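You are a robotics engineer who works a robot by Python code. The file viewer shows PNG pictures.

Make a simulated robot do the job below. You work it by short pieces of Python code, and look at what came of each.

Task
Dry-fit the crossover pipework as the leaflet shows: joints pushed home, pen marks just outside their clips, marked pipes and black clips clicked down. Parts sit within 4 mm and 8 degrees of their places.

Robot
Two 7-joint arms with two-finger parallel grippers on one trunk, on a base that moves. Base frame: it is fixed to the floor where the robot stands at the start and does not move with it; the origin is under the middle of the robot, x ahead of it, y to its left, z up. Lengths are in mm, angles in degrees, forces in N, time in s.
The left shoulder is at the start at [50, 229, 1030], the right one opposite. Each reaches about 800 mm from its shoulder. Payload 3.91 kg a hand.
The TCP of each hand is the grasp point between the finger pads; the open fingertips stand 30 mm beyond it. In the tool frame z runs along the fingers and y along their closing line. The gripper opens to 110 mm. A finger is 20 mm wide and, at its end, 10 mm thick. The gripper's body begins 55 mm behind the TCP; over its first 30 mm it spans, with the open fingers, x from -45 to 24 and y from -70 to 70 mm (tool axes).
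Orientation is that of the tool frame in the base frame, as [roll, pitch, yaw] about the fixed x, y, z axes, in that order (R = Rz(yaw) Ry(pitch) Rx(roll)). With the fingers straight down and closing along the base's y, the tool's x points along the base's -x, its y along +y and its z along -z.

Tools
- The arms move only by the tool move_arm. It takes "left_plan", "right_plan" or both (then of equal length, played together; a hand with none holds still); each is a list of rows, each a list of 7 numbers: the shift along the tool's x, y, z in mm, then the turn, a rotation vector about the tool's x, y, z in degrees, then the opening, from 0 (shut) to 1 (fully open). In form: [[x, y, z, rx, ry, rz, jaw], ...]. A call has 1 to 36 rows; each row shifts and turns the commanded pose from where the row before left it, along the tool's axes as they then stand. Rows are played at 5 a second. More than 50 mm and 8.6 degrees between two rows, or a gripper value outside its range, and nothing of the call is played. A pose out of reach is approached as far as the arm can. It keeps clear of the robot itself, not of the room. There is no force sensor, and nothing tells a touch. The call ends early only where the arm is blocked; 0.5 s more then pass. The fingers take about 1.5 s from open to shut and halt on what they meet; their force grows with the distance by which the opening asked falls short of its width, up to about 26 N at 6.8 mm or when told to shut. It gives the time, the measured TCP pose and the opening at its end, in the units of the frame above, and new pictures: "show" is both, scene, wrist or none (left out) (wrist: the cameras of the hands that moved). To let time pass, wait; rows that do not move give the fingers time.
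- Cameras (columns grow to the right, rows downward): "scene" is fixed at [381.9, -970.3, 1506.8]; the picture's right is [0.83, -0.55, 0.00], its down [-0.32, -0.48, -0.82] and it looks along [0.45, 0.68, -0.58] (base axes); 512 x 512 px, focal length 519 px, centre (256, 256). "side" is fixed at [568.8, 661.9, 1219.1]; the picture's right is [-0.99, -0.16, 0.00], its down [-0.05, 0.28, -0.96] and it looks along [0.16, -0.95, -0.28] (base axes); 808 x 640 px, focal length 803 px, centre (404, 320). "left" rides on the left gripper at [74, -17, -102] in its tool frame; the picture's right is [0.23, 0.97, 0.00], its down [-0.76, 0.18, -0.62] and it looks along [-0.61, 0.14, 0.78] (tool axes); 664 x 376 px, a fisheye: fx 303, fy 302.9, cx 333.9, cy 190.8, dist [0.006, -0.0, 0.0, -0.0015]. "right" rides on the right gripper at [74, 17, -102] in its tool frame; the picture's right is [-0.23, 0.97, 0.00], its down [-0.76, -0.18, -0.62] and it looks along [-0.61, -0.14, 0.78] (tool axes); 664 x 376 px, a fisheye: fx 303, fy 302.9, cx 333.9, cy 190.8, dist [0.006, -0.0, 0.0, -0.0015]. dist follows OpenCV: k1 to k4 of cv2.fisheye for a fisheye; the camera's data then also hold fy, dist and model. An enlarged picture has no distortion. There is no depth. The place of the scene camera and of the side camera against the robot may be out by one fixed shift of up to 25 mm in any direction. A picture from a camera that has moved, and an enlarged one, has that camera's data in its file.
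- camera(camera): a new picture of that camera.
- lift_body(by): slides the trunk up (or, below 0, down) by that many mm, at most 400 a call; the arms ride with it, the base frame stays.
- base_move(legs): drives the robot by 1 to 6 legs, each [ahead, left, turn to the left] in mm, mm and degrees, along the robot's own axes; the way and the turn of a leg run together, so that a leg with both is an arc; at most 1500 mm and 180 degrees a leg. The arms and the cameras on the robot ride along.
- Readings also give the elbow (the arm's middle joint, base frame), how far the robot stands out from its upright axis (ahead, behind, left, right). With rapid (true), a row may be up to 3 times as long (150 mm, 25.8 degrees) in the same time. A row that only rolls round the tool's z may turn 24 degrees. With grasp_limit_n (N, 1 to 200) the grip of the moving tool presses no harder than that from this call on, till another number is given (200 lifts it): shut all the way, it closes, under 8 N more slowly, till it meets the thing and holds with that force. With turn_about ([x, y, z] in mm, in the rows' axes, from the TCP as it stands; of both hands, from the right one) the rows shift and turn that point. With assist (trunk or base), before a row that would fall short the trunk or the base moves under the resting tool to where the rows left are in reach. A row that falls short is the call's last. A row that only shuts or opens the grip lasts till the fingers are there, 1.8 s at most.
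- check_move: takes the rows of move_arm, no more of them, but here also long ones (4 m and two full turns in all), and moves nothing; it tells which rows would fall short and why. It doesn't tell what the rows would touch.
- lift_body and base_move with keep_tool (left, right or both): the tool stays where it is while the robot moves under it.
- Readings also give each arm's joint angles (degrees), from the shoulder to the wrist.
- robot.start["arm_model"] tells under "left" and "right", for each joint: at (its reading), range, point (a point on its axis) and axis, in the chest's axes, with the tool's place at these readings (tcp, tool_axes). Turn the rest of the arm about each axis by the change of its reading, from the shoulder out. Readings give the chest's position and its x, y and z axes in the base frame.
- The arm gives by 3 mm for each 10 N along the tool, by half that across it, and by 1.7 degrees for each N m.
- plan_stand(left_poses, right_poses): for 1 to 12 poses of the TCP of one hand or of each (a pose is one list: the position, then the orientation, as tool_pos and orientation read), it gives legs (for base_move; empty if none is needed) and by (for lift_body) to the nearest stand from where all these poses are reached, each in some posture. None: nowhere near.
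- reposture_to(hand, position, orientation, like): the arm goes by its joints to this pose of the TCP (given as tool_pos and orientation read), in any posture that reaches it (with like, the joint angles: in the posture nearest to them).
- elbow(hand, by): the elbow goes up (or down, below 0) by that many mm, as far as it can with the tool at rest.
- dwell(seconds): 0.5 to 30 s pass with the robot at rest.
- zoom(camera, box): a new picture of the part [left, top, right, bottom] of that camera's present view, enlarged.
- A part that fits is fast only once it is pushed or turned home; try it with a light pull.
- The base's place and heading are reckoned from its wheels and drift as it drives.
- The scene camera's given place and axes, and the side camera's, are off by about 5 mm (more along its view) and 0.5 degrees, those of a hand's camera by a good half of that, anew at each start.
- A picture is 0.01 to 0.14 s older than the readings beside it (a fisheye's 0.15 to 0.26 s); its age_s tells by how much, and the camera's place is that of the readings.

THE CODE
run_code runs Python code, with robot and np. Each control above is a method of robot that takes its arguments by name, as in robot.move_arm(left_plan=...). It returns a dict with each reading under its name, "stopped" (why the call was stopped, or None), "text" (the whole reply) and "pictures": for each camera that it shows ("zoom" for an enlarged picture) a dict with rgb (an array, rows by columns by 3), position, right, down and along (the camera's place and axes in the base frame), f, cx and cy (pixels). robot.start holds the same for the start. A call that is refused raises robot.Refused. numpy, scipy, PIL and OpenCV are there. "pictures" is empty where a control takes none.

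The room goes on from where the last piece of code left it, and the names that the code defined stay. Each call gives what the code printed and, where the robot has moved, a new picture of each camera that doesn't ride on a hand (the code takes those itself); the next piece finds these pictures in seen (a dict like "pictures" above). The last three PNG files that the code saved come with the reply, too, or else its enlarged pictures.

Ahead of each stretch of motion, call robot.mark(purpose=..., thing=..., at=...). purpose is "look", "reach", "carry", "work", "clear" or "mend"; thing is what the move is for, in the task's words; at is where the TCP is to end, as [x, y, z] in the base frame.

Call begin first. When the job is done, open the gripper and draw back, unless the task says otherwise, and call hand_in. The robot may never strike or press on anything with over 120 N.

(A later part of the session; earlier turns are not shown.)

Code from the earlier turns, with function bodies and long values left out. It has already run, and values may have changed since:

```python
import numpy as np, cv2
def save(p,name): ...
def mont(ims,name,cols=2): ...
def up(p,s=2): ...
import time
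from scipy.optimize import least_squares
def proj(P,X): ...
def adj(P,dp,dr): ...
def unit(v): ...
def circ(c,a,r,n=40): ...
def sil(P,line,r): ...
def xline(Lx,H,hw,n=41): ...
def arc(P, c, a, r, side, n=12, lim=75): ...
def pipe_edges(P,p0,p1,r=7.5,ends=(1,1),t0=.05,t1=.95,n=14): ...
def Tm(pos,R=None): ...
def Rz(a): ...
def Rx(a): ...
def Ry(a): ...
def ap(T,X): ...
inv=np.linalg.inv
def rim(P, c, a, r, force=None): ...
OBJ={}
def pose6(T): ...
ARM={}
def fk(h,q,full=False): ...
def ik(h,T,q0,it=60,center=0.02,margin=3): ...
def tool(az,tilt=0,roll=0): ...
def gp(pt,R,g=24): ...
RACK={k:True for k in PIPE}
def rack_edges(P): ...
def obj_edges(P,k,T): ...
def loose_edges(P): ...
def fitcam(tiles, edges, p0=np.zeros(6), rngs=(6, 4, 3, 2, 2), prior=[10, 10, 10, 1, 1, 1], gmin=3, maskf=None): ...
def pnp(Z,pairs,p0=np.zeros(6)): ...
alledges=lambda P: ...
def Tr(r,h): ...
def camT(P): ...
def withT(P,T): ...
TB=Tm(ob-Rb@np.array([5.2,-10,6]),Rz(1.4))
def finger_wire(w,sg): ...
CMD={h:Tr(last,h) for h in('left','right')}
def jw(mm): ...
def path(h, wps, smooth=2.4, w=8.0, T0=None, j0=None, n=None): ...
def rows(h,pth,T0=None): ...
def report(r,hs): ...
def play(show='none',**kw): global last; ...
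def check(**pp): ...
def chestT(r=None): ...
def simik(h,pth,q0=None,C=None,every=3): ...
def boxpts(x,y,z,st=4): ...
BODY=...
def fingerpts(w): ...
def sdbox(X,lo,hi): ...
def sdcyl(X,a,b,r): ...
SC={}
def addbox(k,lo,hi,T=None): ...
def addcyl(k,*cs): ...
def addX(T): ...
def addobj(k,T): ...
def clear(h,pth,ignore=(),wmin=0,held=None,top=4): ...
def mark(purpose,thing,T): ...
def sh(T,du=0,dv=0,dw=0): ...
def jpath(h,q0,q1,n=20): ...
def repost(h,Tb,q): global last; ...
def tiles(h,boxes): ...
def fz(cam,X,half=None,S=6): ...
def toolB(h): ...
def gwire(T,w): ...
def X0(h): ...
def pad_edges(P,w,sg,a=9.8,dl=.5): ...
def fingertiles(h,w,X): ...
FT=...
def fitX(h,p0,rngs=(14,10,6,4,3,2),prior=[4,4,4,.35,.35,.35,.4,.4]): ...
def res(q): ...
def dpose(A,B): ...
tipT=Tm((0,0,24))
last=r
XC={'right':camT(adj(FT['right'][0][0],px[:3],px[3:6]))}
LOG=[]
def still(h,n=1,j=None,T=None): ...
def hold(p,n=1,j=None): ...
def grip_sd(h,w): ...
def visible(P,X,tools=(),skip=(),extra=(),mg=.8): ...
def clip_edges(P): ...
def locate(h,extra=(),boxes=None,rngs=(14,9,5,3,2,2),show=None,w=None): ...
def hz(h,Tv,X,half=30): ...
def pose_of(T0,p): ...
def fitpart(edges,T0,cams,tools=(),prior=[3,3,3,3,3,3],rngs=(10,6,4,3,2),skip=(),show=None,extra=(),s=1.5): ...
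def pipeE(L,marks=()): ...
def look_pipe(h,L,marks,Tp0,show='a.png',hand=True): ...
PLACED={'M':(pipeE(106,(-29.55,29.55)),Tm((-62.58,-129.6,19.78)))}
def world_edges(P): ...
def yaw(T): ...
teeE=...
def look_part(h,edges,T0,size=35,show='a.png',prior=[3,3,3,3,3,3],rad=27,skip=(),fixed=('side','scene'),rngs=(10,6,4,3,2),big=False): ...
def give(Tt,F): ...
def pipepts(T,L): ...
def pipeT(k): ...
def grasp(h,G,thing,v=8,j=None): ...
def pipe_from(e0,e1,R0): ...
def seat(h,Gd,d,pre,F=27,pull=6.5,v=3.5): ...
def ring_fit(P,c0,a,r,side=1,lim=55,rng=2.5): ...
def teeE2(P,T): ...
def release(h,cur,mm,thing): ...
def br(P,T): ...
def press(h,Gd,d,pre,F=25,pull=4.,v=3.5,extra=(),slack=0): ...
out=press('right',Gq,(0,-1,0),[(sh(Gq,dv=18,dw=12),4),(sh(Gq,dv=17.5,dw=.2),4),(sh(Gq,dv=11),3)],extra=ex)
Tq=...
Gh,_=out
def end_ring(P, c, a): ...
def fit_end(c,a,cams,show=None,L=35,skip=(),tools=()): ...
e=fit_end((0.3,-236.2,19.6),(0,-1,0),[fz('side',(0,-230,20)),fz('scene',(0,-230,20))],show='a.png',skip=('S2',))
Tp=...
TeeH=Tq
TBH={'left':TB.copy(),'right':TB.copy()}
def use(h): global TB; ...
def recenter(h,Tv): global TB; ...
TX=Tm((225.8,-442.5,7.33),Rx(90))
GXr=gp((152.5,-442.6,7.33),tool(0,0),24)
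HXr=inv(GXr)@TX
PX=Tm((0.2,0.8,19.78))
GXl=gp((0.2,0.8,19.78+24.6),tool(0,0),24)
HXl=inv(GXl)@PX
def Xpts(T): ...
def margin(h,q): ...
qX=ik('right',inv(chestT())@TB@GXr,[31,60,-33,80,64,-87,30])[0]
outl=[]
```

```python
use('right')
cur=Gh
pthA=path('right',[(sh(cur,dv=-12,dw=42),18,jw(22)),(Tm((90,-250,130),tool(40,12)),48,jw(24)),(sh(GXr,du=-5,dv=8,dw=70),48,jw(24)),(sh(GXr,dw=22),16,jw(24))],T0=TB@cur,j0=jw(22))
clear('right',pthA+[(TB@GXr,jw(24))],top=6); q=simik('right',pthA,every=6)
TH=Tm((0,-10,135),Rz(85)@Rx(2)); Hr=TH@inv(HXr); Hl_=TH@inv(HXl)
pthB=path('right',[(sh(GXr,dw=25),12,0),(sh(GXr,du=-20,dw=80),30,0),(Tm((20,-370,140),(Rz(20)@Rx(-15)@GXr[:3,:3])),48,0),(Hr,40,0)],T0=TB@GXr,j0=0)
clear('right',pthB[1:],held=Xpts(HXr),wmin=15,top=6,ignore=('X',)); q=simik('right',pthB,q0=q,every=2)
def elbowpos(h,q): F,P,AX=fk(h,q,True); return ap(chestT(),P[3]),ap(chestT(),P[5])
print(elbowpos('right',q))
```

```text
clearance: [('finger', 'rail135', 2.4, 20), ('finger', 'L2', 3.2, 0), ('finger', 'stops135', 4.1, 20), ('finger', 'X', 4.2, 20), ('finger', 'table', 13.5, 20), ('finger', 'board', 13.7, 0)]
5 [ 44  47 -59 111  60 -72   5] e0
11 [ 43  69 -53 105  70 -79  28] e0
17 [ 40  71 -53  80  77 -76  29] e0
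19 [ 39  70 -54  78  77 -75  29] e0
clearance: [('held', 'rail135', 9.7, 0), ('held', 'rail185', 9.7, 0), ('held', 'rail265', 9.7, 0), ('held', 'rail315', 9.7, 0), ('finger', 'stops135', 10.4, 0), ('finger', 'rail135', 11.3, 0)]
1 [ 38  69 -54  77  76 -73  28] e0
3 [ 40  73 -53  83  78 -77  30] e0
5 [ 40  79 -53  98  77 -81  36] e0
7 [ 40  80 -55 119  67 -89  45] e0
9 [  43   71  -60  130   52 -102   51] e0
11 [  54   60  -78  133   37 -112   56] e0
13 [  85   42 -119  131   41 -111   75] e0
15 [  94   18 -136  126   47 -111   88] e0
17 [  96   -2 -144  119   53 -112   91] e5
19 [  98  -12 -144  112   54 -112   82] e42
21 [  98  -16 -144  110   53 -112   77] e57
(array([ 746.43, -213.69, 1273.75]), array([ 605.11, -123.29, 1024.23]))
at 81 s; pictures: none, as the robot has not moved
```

```python
def follow(h,pth,q0,it=6):
    q=np.array(q0,float); Ci=inv(chestT()); mm=99; ee=0; Q=[]
    for T,j in pth:
        q,e=ik(h,Ci@T,q,it=it+6,center=.01); mm=min(mm,margin(h,q)); ee=max(ee,e); Q.append(q)
    return q,mm,ee,np.array(Q)
qX=np.array([36,66,-48,78,73,-77,28.])
outl=[]; t=time.time()
for u_,v_ in((0,-10),(30,20),(-20,30)):
    for az in(110,130,150,170):
      for ro in(50,65,80):
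        TH=Tm((u_,v_,135),Rz(az)@Rx(90-ro)); Hr=TH@inv(HXr); Hl_=TH@inv(HXl)
        pB=path('right',[(sh(GXr,du=-20,dw=80),50,0),(Tm((10,-330,140),(Rz(az*.3)@Rx(-5)@GXr[:3,:3])),60,0),(Hr,60,0)],T0=TB@GXr,j0=0,w=12)
        qr,mr,er,Q=follow('right',pB,qX)
        for fl in(0,180):
            Hl2=Hl_@Tm((0,0,0),Rz(fl))
            ql,el=ik('left',inv(chestT())@TB@Hl2,np.array(last['left_joint angles'])+[0,0,0,0,0,0,az if fl==0 else az-180],it=35)
            if er<1 and el<1: outl.append((round(min(mr,margin('left',ql)),1),u_,v_,az,ro,fl,qr.round(),ql.round(),np.abs(np.diff(Q,axis=0)).max().round()))
for o in sorted(outl,key=lambda t:-t[0])[:14]: print(o)
print(time.time()-t)
```

```text
(np.float64(16.1), 30, 20, 170, 50, 0, array([  55.,   42.,  -67.,   95.,   75.,  -41., -103.]), array([ 76.,  14., -83.,  57., -64.,  81.,   5.]), np.float64(17.0))
(np.float64(15.2), 30, 20, 150, 50, 0, array([ 52.,  46., -70., 109.,  40., -45., -58.]), array([ 79.,  -3., -85.,  27., -63.,  99., -22.]), np.float64(11.0))
(np.float64(14.3), 0, -10, 170, 50, 0, array([ 52.,  49., -67., 105.,  71., -40., -99.]), array([ 75.,  17., -83.,  70., -66.,  76.,  13.]), np.float64(16.0))
(np.float64(13.9), 30, 20, 170, 65, 0, array([  59.,   47.,  -82.,   94.,   99.,  -14., -124.]), array([ 82.,  12., -88.,  65., -73.,  79.,  16.]), np.float64(28.0))
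(np.float64(13.7), -20, 30, 170, 50, 0, array([ 54.,  43., -71., 105.,  63., -40., -89.]), array([ 74.,  24., -83.,  75., -65.,  77.,  11.]), np.float64(14.0))
(np.float64(12.5), 0, -10, 150, 50, 0, array([ 48.,  52., -69., 118.,  36., -46., -55.]), array([ 78.,   5., -87.,  50., -61.,  91., -11.]), np.float64(10.0))
(np.float64(12.4), 30, 20, 150, 65, 0, array([ 45.,  49., -71., 109.,  15., -28., -41.]), array([ 83.,   4., -90.,  51., -70.,  88.,  -8.]), np.float64(10.0))
(np.float64(12.2), -20, 30, 150, 50, 0, array([ 51.,  44., -72., 117.,  30., -51., -49.]), array([ 78.,  13., -88.,  57., -60.,  91., -11.]), np.float64(9.0))
(np.float64(11.9), 30, 20, 170, 80, 0, array([ 52.,  46., -81.,  90.,  12.,  14., -41.]), array([ 87.,   8., -95.,  70., -82.,  80.,  27.]), np.float64(12.0))
(np.float64(11.9), 30, 20, 170, 80, 180, array([ 52.,  46., -81.,  90.,  12.,  14., -41.]), array([  86.,    8.,  -93.,   70.,  -83.,   81., -153.]), np.float64(12.0))
(np.float64(11.8), 0, -10, 170, 65, 0, array([  67.,   54.,  -97.,  104.,   96.,   -5., -116.]), array([ 82.,  15., -89.,  76., -75.,  76.,  25.]), np.float64(21.0))
(np.float64(11.8), 0, -10, 170, 65, 180, array([  67.,   54.,  -97.,  104.,   96.,   -5., -116.]), array([  79.,   15.,  -85.,   76.,  -78.,   78., -155.]), np.float64(21.0))
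(np.float64(11.4), 30, 20, 130, 65, 0, array([ 43.,  45., -75., 119.,  -8., -56., -15.]), array([ 84.,  -6., -92.,  34., -71.,  98., -32.]), np.float64(11.0))
(np.float64(11.1), -20, 30, 170, 65, 0, array([ 60.,  48., -88., 104.,  55., -11., -79.]), array([ 81.,  22., -88.,  82., -75.,  76.,  23.]), np.float64(14.0))
5.3746631145477295
at 81 s; pictures: none, as the robot has not moved
```

```python
use('right')
release('right',cur,22,'long pipe')
mark('reach','crossover pipe',GXr); r=play(right=hold(pthA,2))
Tv,tl=locate('right'); recenter('right',Tv)
cams=[fz('side',(-10,-150,20)),fz('scene',(-10,-160,20))]
Tq=fitpart(teeE2,TeeH,cams,skip=('teeH','M'),prior=[1,1,1,1,1,1],rngs=(3,2),show='a.png'); print('tee',np.array(pose6(Tq)))
e=fit_end((0.5,-236.,19.6),(0,-1,0),[fz('side',(0,-230,20)),fz('scene',(0,-230,20))],show='b.png',skip=('S2',)); print('short outer end',e,'inner end from tee centre',Tq[1,3]-(e[1]+95.5))
e=fit_end((0.1,104,19.6),(0,1,0),[fz('side',(0,100,20)),fz('scene',(0,100,20))],show='c.png',skip=('L2',)); print('long outer end',e,'inner end from tee centre',(e[1]-225.9)-Tq[1,3])
```

```text
right t 81.9 tip(board) [ 0.4 -8.9 20.3] meas-cmd [ 0.7 -0.2  0.5] [-0.    0.17  0.05] w 21.6 q [41.9, 32.6, -64.8, 98.1, 56.2, -63.2, -11.9] chest [377.5, -236.2, 1247.0]
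right t 86.4 tip(board) [ 153.1 -443.8   28.3] meas-cmd [ 0.6 -1.2 -1. ] [-0.   0.2 -0.3] w 23.7 q [36.1, 68.9, -49.2, 78.7, 75.3, -76.3, 28.4] chest [379.3, -236.2, 1244.0]
cam fit [-0.46 -0.24  0.58 -0.03  0.06 -0.03] med 0.26 n 346 sd [0.13 0.19 0.08 0.06 0.04 0.02]
visual - commanded (array([-0.61, -0.34,  0.5 ]), array([-0.03,  0.06, -0.03]))
shift [-0.61 -0.34  0.5 ]
fit [ 0.   -0.07 -0.14 -0.58  0.37  0.09] med 0.27 n [120, 128]
tee [  -0.3 -130.4   19.7    0.    -0.4  178.3]
fit [ 0.74  0.34 -0.12  0.    0.    0.  ] med 0.41 n [30, 44]
short outer end [   1.24 -235.66   19.48] inner end from tee centre 9.753769480677335
fit [-0.95  2.46  1.01  0.    0.    0.  ] med 0.25 n [44, 12]
long outer end [ -0.85 106.46  20.61] inner end from tee centre 10.961496029790723
at 86 s; pictures: scene, side, a.png, b.png, c.png
```

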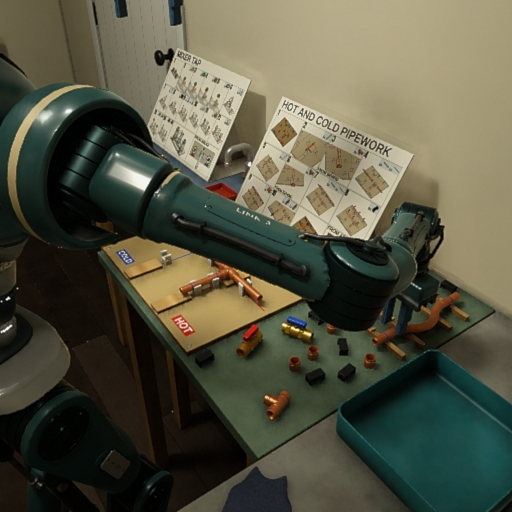

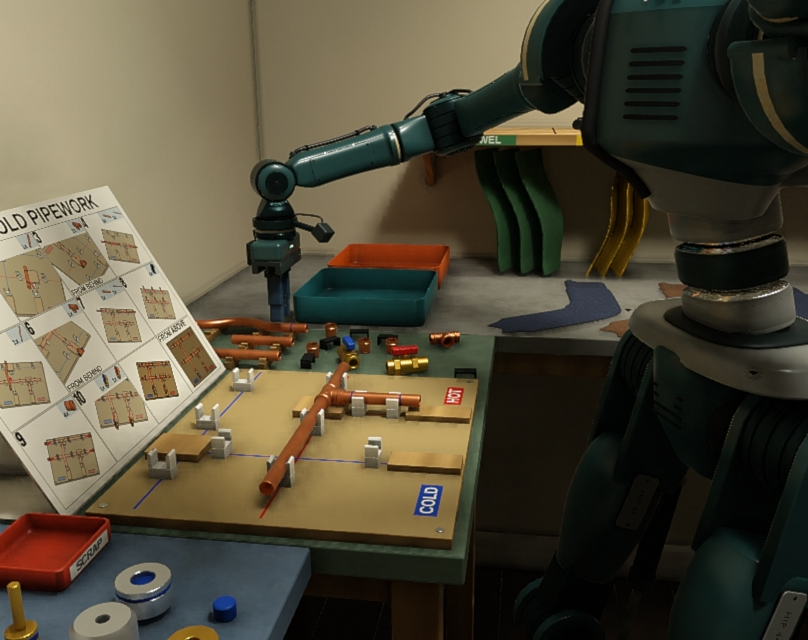

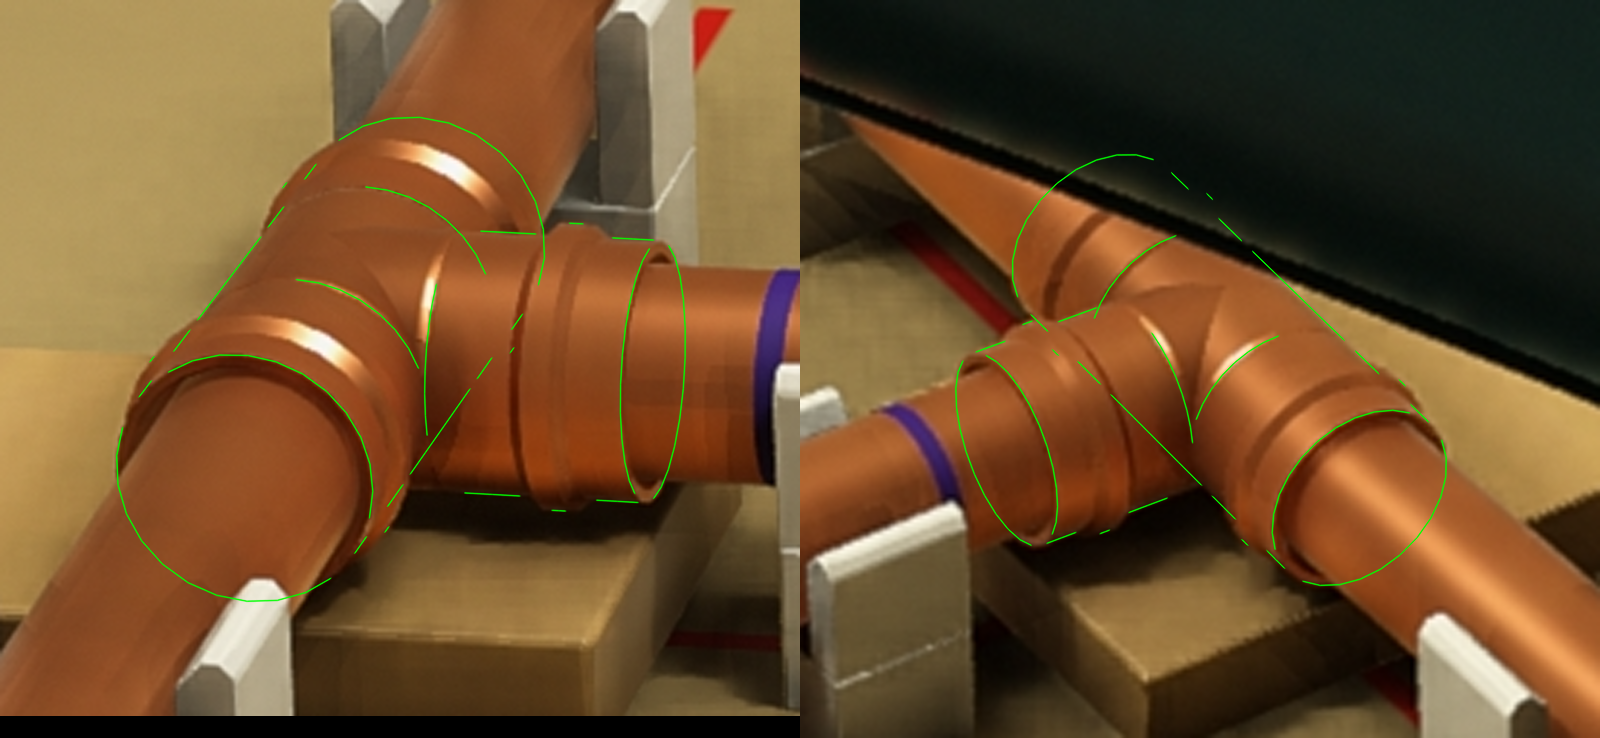

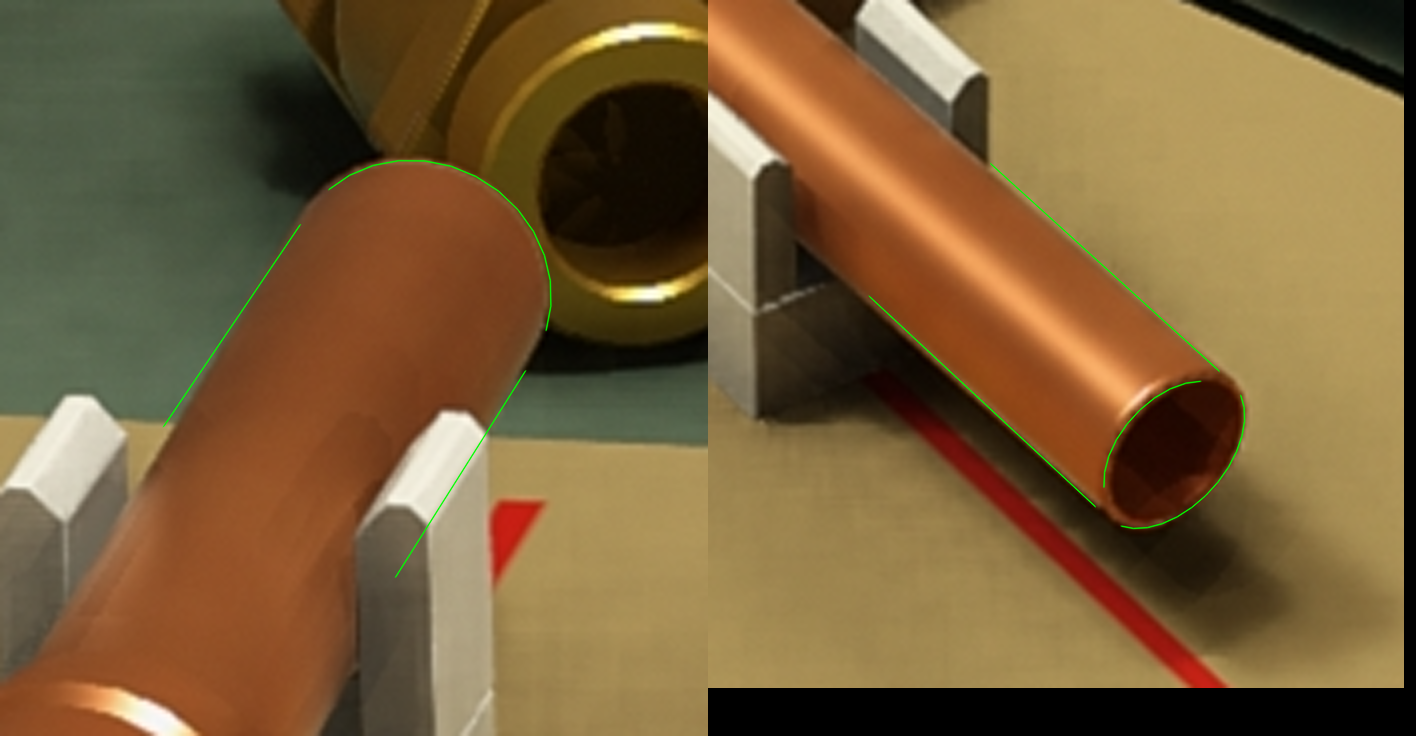

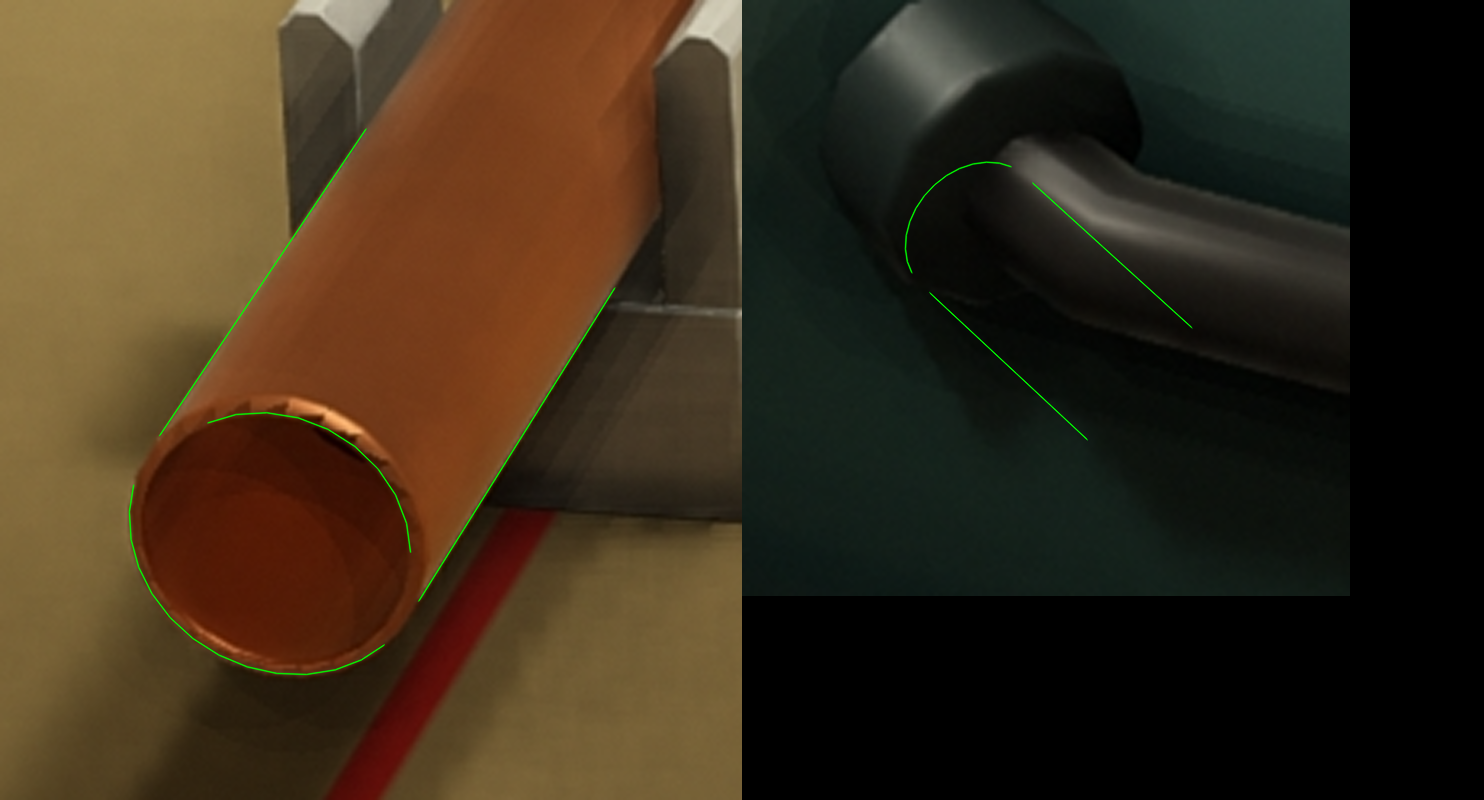

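```python
TeeH=Tq; PLACED['teeH']=(teeE,TeeH)
use('right')
TH=Tm((0,-10,135),Rz(150)@Rx(90-55)); Hr=TH@inv(HXr); Hl_=TH@inv(HXl)
pB=path('right',[(sh(GXr,dw=25),12,0),(sh(GXr,du=-20,dw=80),30,0),(Tm((10,-340,150),(Rz(40)@Rx(-5)@GXr[:3,:3])),48,0),(Hr,40,0)],T0=TB@GXr,j0=0)
clear('right',pB[1:],held=Xpts(HXr),wmin=15,top=6,ignore=('X','rail135','rail185','rail265','rail315')); q,mm,ee,Q=follow('right',pB,last['right_joint angles']); print(len(pB),q.round(),mm,ee)
use('left'); preL=Hl_@Tm((0,0,-42))
pL=path('left',[(Tm((-20,90,330),tool(100,0)),40,jw(50)),(Hl_@Tm((0,0,-95)),30,jw(36)),(preL,12,jw(36))],n=len(pB)+3)
q,mm,ee,Q=follow('left',pL,last['left_joint angles']); print(q.round(),mm,ee)
def mutual(pR,pL,held):
    N=max(len(pR),len(pL)); pR=pR+[pR[-1]]*(N-len(pR)); pL=pL+[pL[-1]]*(N-len(pL)); o=[]
    for (TR,jr),(TL,jl) in zip(pR,pL):
        f=grip_sd('left',jl*110); cam=lambda X:sdbox(X,(29,-42,-130),(100,8,-90))
        A_=ap(inv(TL)@TR,np.concatenate([BODY['right'],fingerpts(max(jr*110,15))])); d=[min(f(A_).min(),cam(A_).min())]
        if held is not None: d.append(f(ap(inv(TL)@TR,held)).min())
        o.append(d)
    return np.array(o).round()
print(mutual(pB,pL+[(TB@Hl_,jw(36))],Xpts(HXr)).T)
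use('right'); w=grasp('right',GXr,'crossover pipe'); print(w)
check(right=pB,left=pL)
```

```text
clearance: [('finger', 'stops135', 10.4, 0), ('finger', 'stops185', 20.7, 0), ('held', 'stops135', 20.8, 0), ('held', 'stops315', 20.8, 0), ('held', 'table', 21.8, 0), ('finger', 'table', 23.3, 0)]
27 [ 46.  53. -70. 119.  29. -40. -50.] 10.135234840584161 1.0079191698165809e-12
[ 86.   7. -93.  52. -56.  91. -10.] 3.5845966989449636 4.4934108611181524e-13
[[445. 441. 434. 427. 419. 406. 372. 339. 299. 266. 247. 237. 231. 232. 240. 242. 240. 229. 207. 184. 164. 146. 124. 102.  83.  70.  64.  63.  63.  62.  46.]
 [630. 620. 605. 585. 564. 544. 524. 497. 452. 404. 360. 322. 287. 250. 213. 179. 148. 121.  99.  87.  84.  91.  91.  78.  67.  57.  48.  39.  34.  32.  10.]]
right t 88.2 tip(board) [ 153.  -442.6    7.1] meas-cmd [ 0.6  0.  -0.2] [-0.1  0.2 -0.3] w 14.6 q [35.2, 66.7, -49.8, 75.7, 74.1, -74.2, 27.5] chest [379.2, -236.2, 1244.0]
14.6
30 rows: every row is in reach
at 88 s; pictures: scene, side
```

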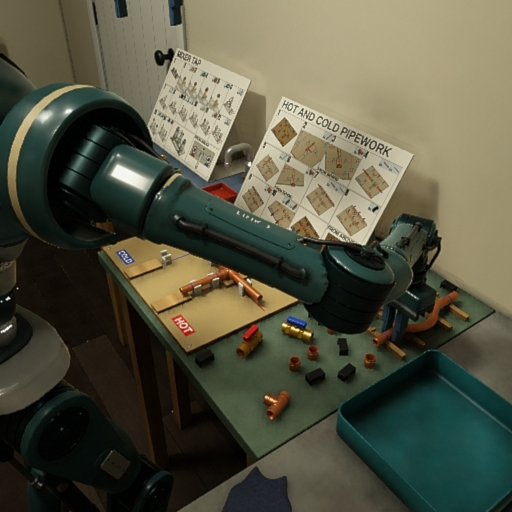

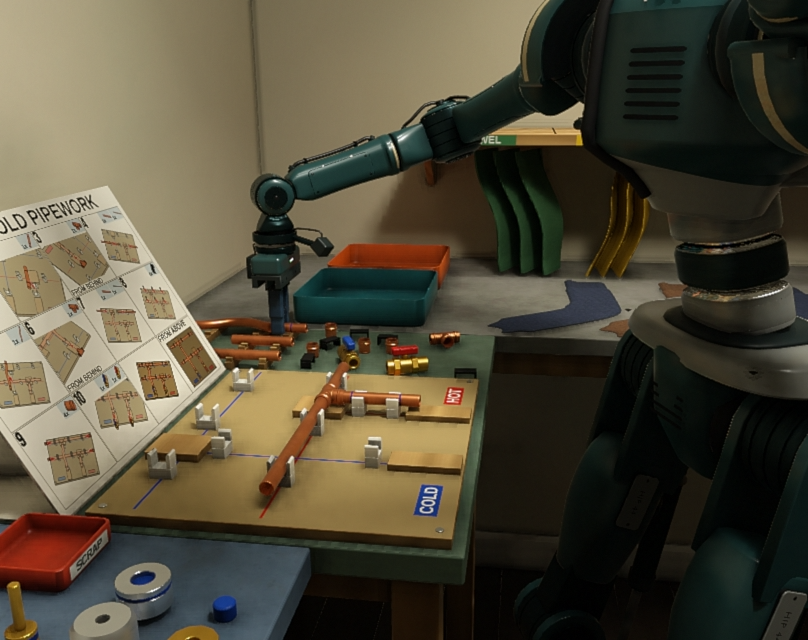

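```python
del SC['X']; RACK['X']=False
mark('carry','crossover pipe',Hr)
r=play(right=hold(pB,5),left=hold(pL,2))
PLc=robot.camera(camera='left')['pictures']['left']; save(up(PLc),'a.png')
FT['left']=FT['left'][:2]+fingertiles('left',r['left_grip_width'],X0('left'))
mont([Z for Z,w,sg in FT['left']],'b.png',2)
```

```text
left t 94.7 tip(board) [ 18.1  22.5 189. ] meas-cmd [-0.4 -0.2 -1.1] [-0.27 -0.08 -0.  ] w 36.6 q [92.7, 5.0, -108.2, 50.9, -41.6, 85.4, -14.6] chest [378.6, -236.5, 1247.3]
right t 94.7 tip(board) [ 63.2 -47.  135.4] meas-cmd [-0.4 -0.3  0.4] [-0.22  0.01 -0.3 ] w 14.5 q [47.1, 53.2, -70.8, 118.0, 28.2, -39.7, -49.1] chest [378.6, -236.5, 1247.3]
at 95 s; pictures: scene, side, a.png, b.png
```

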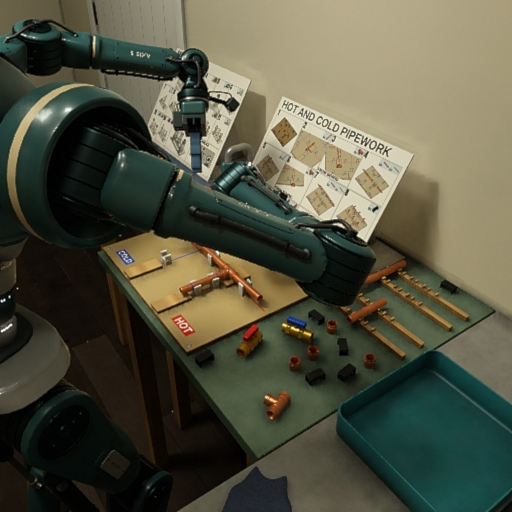

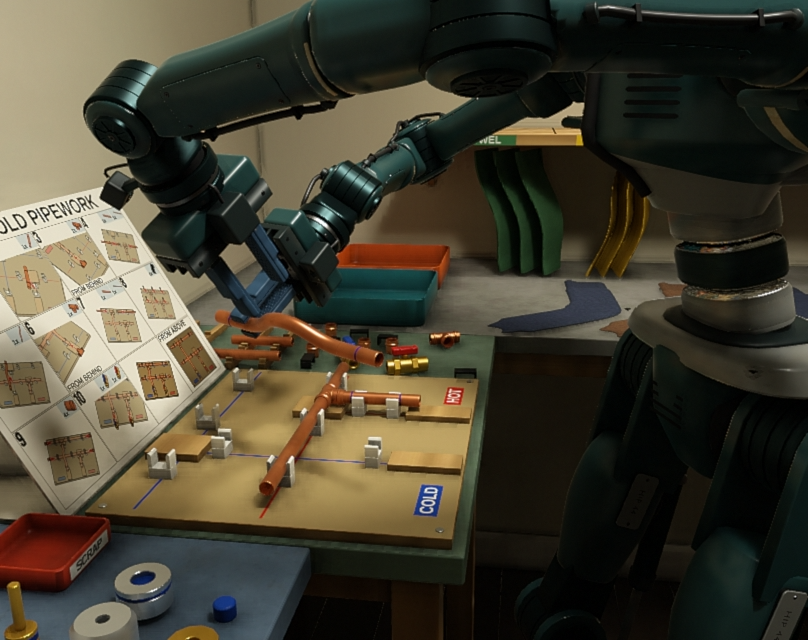

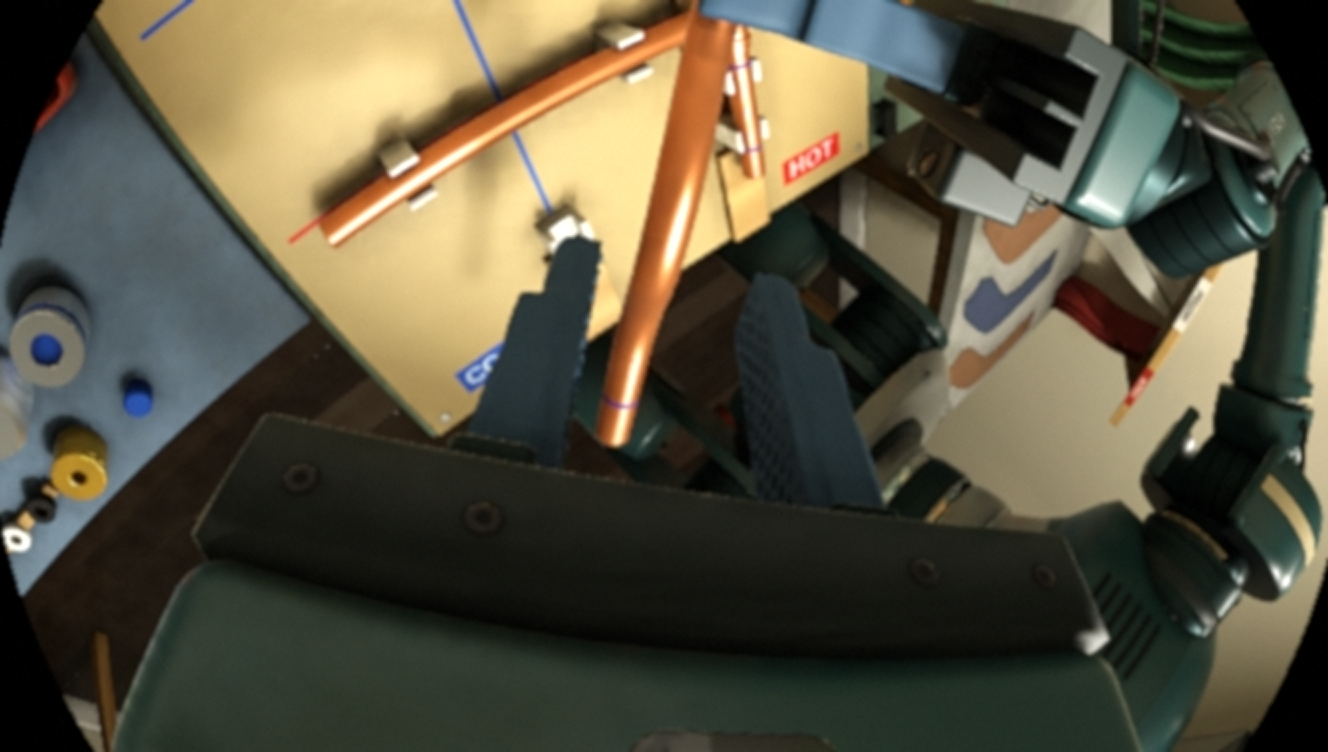

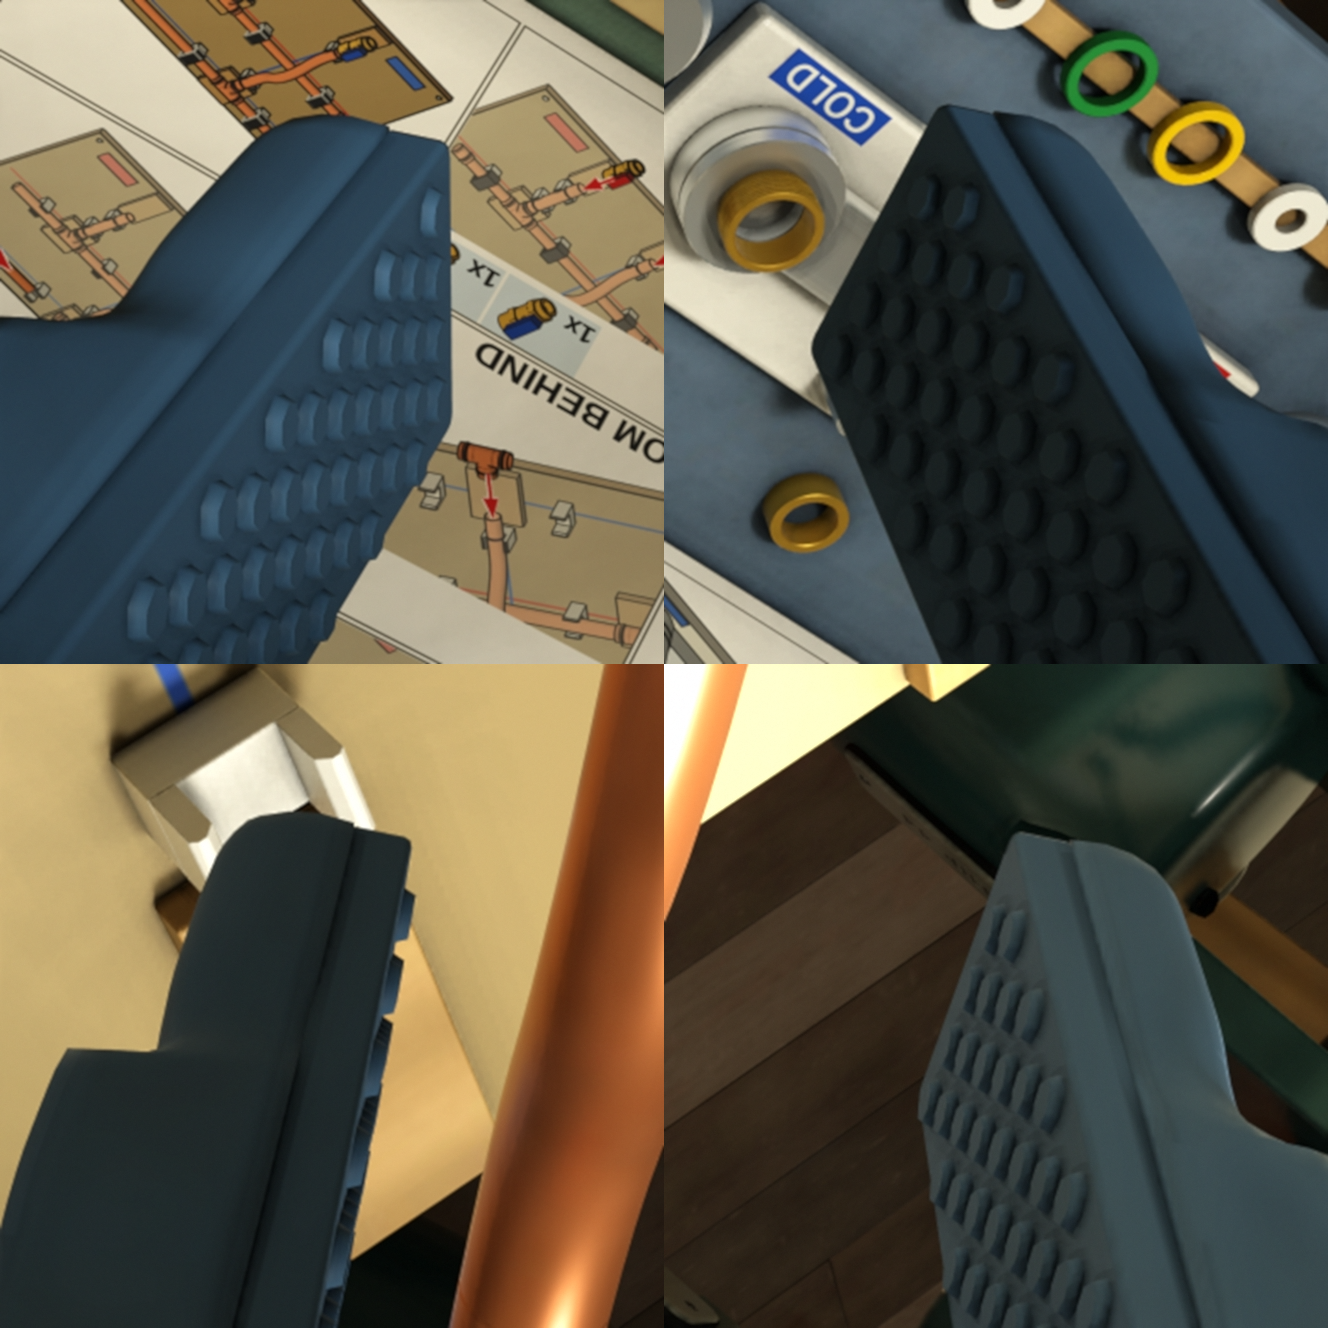

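```python
pk=[(0,1,(450,142)),(0,-1,(452,424)),(1,1,(279,103)),(1,-1,(145,348)),(2,1,(412,174)),(3,1,(351,166)),(3,-1,(254,438))]
def res(q):
    r=[]
    for i,sx,uv in pk:
        Z,w,sg=FT['left'][i]; r+=list((proj(adj(Z,q[:3],q[3:6]),np.array([sx*q[6],sg*(w/2+q[7]),30.]))-uv)/2)
    return np.r_[r,q[:3]/4,q[3:6]/.35,(q[6]-9.89)/.05,(q[7]-.76)/.05]
s=least_squares(res,[0,0,0,0,0,0,9.89,.76]); print(s.x.round(2),s.fun.round(1))
XC['left']=Tm((-.15,0,-.35))@camT(adj(FT['left'][0][0],s.x[:3],s.x[3:6]))
use('left'); Trr=inv(TBH['right'])@CMD['right']
def XE(P,T,n=61):
    s_,b_=xline(231.35,24.55,65.4,n); ln=ap(T,np.c_[s_,0*s_,b_]); a=T[:3,0]
    E=[e[1:-1] for e in sil(P,ln,7.5)]+[rim(P,ln[0]+a*.2,-a,7.5),rim(P,ln[-1]-a*.2,a,7.5)]
    for m in(-91.8,91.8):
        for dm in(-1,1): E.append(arc(P,ap(T,(m+dm,0,0)),a,7.55,1,n=6,lim=50))
    return E
def Xsd(T):
    s_,b_=xline(231.4,24.6,65.4,13); ln=ap(T,np.c_[s_,0*s_,b_]); return lambda X:np.min([sdcyl(X,ln[i],ln[i+1],9) for i in range(12)],0)
PLACED['L2']=(lambda P,T:pipe_edges(P,ap(T,(-113,0,0)),ap(T,(113,0,0)),ends=(0,0),t0=.1),Tm((0.1,-8.9,19.65),Rz(90)))
rg=lambda X:grip_sd('right',15)(ap(inv(Trr),X))
Tv,tl=locate('left',extra=[Xsd(TH),rg],show='a.png',rngs=(24,16,9,5,3,2,2))
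Rfix=toolB('left')[:3,:3].T@Tv[:3,:3]; XC['left']=tipT@Tm((0,0,0),Rfix)@inv(tipT)@XC['left']; Tv=camT(tl[0])@inv(XC['left']); recenter('left',Tv)
cams=[hz('left',Tv,TH[:3,3],75),fz('side',TH[:3,3],half=130)]
Tx=fitpart(XE,TH,cams,[('left',Tv,36.6),('right',Trr,15)],show='b.png',rngs=(16,10,6,4,3,2)); print(dpose(Tx,TH))
```

```text
[-0.25 -0.38  1.31  0.18 -0.21  0.29  9.84  0.76] [-0.1 -0.7 -0.   1.4 -0.5 -0.3 -0.4  1.2  0.2 -0.4  0.3  0.2  0.5 -1.2 -0.1 -0.1  0.3  0.5 -0.6  0.8 -0.9  0. ]
cam fit [-0.17  1.46  0.82 -0.26 -0.08  0.03] med 0.25 n 679 sd [0.12 0.08 0.1  0.02 0.02 0.01]
visual - commanded (array([-0.02,  0.99,  0.84]), array([-0.26, -0.08,  0.03]))
shift [-0.02  0.99  0.84]
fit [ 1.4  -0.49 -1.15 -0.41 -0.86  0.62] med 0.27 n [106, 149]
(array([ 1.4 , -0.49, -1.15]), array([-0.41, -0.86,  0.62]))
at 95 s; pictures: a.png, b.png
```

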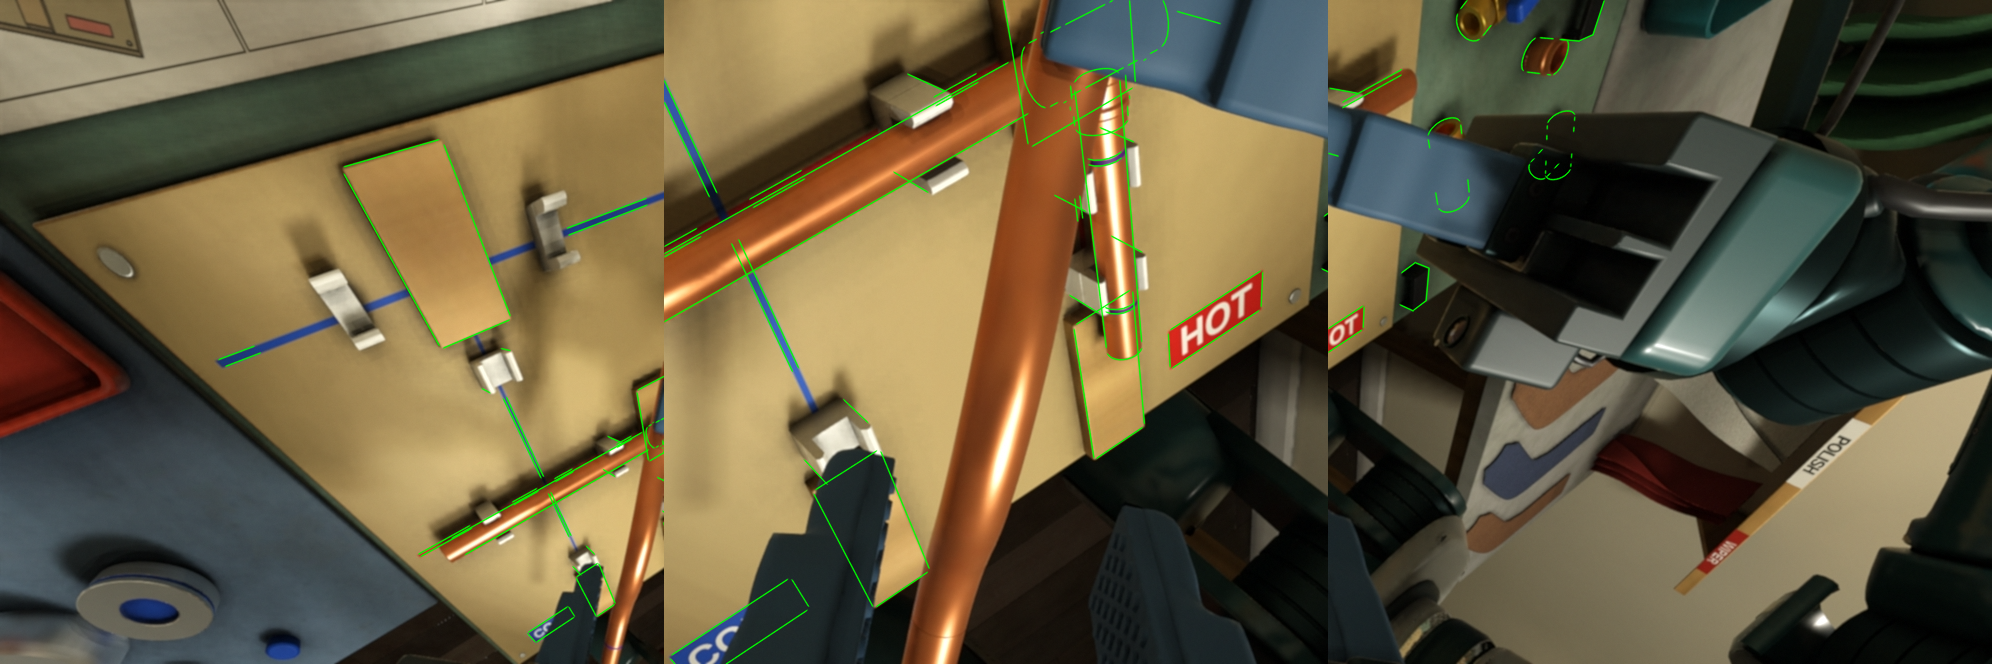

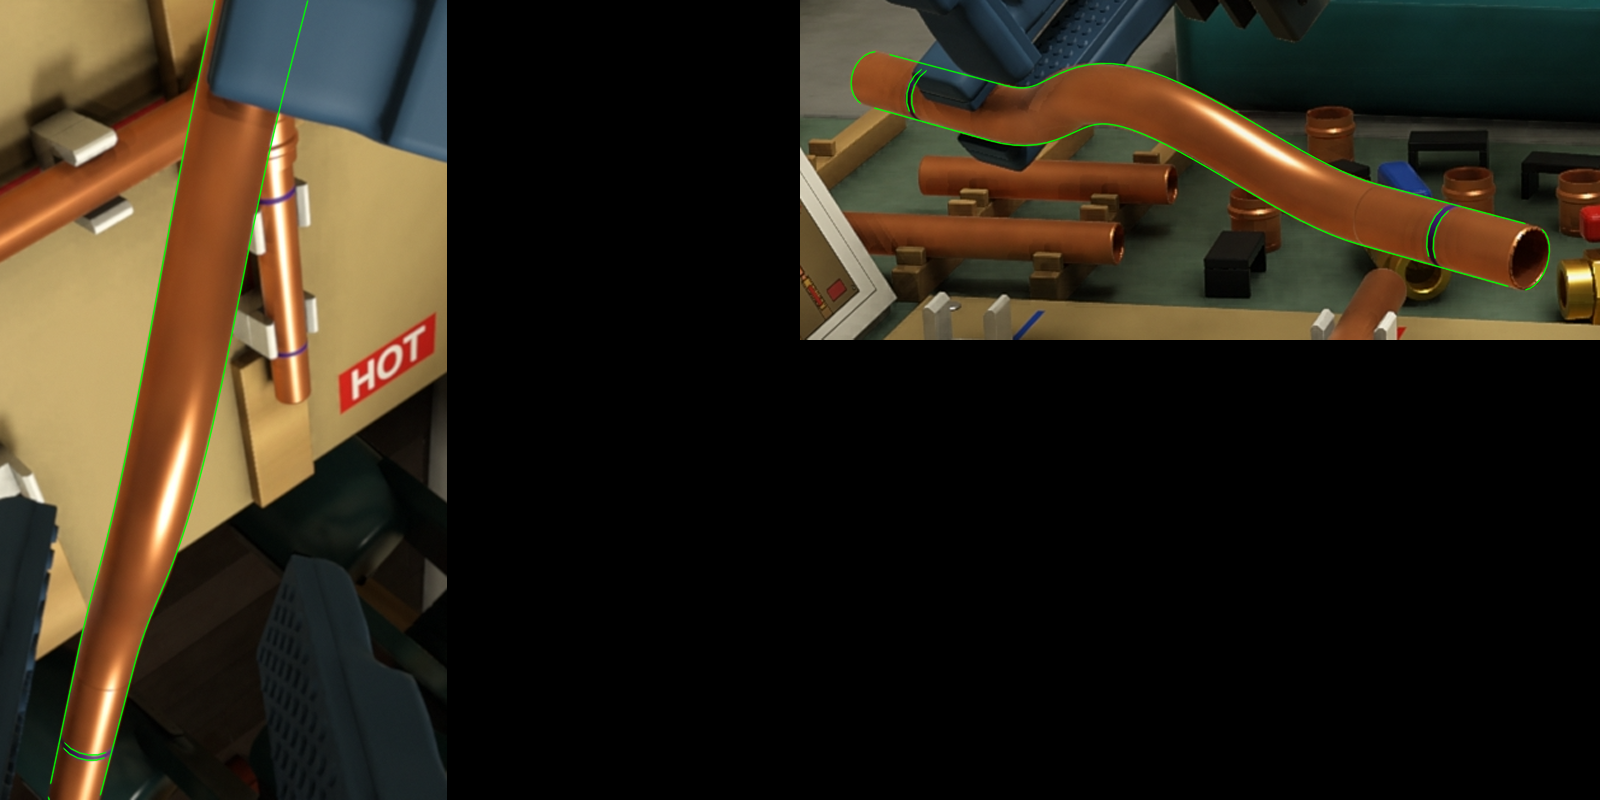

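```python
use('left')
GXl=gp((0,0,24.55),tool(0,0),23); HXl=inv(GXl); Gl_=Tx@inv(HXl)
w=grasp('left',Gl_,'crossover pipe',v=12); print(w)
PX=Tm((0.2,0.8,19.78),Rz(180)); GPl=PX@inv(HXl)
pL=path('left',[(sh(GPl,dw=85),25,0),(sh(GPl,dw=17),16,0)])
clear('left',pL,held=Xpts(HXl),wmin=15,top=5); print(follow('left',pL,last['left_joint angles'])[:3])
use('right'); cur=toolB('right')
Tee=OBJ['tee2']; Gt=gp(Tee[:3,3],tool(yaw(Tee)-180,10),24.3); Ht=inv(Gt)@Tee
pR=path('right',[(cur@Tm((0,0,-45)),18,jw(30)),(Tm((30,-200,190),tool(110,5)),45,jw(40)),(Tm((-30,-380,150),tool(15,0)),45,jw(54)),(sh(Gt,dw=70),40,jw(54)),(sh(Gt,dw=28),16,jw(54))],j0=jw(30))
clear('right',pR+[(TB@Gt,jw(54))],top=5); q,mm,ee,Q=follow('right',pR,last['right_joint angles']); print(len(pR),len(pL),mm,ee); print(Q[::4].round())
pL=still('left',5)+pL
def mutual2(pR,pL,heldL):
    N=max(len(pR),len(pL)); pR=pR+[pR[-1]]*(N-len(pR)); pL=pL+[pL[-1]]*(N-len(pL)); o=[]
    for (TR,jr),(TL,jl) in zip(pR,pL):
        f=grip_sd('right',jr*110); g=lambda X:np.minimum(f(X),sdbox(X,(29,-8,-130),(100,42,-90)))
        o.append([g(ap(inv(TR)@TL,np.concatenate([BODY['left'],fingerpts(15)]))).min(),g(ap(inv(TR)@TL,heldL)).min()])
    return np.array(o).round()
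print(mutual2(pR,pL,Xpts(HXl)).T); check(right=pR,left=pL)
```

```text
left t 97.0 tip(board) [  7.9  -0.4 151.7] meas-cmd [ 0.2 -1.8 -1.5] [-0.05 -0.15 -0.11] w 14.3 q [89.8, 5.7, -109.1, 56.8, -43.7, 77.9, -12.5] chest [378.6, -236.5, 1247.3]
14.3
clearance: [('held', 'cb2', 4.3, 12), ('held', 'cb1', 4.3, 12), ('held', 'bC', 19.9, 12), ('held', 'vC', 21.5, 12), ('held', 'L2', 26.7, 12)]
(array([  83.96,    2.5 , -108.77,   74.21,  -90.79,   70.08,   49.52]), np.float64(25.350089048612354), np.float64(5.757622558590188e-13))
clearance: [('finger', 'table', 2.5, 39), ('finger', 'tee2', 4.0, 39), ('finger', 'k4', 34.7, 39), ('finger', 'cap3', 39.0, 39), ('body', 'tray', 57.3, 39)]
39 13 3.0433637373533884 4.552801451312187
[[ 46.  54. -70. 119.  28. -40. -49.]
 [ 48.  61. -66. 128.  39. -50. -48.]
 [ 58.  60. -64. 124.  64. -77. -40.]
 [ 64.  60. -67. 117.  81. -92. -26.]
 [ 61.  73. -68. 125.  81. -87.   1.]
 [ 55.  85. -68. 130.  80. -81.  27.]
 [ 47.  97. -68. 133.  78. -72.  52.]
 [ 39. 103. -70. 138.  68. -64.  88.]
 [ 32. 105. -75. 141.  56. -60. 125.]
 [ 25. 101. -78. 138.  45. -58. 148.]]
[[ 46.  51.  53.  59.  69.  80.  85.  88.  87.  88.  88.  92. 102. 118. 134. 148. 161. 174. 183. 191. 201. 212. 224. 236. 247. 255. 262. 266. 269. 274. 278.
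  273. 270. 267. 267. 267. 267. 267. 267.]
 [  7.   9.  21.  33.  42.  51.  65.  84. 106. 128. 151. 172. 192. 212. 229. 242. 255. 265. 275. 286. 296. 308. 319. 328. 336. 341. 347. 349. 351. 355. 349.
  344. 340. 339. 338. 335. 331. 328. 327.]]
39 rows: every row is in reach
at 97 s; pictures: scene, side
```

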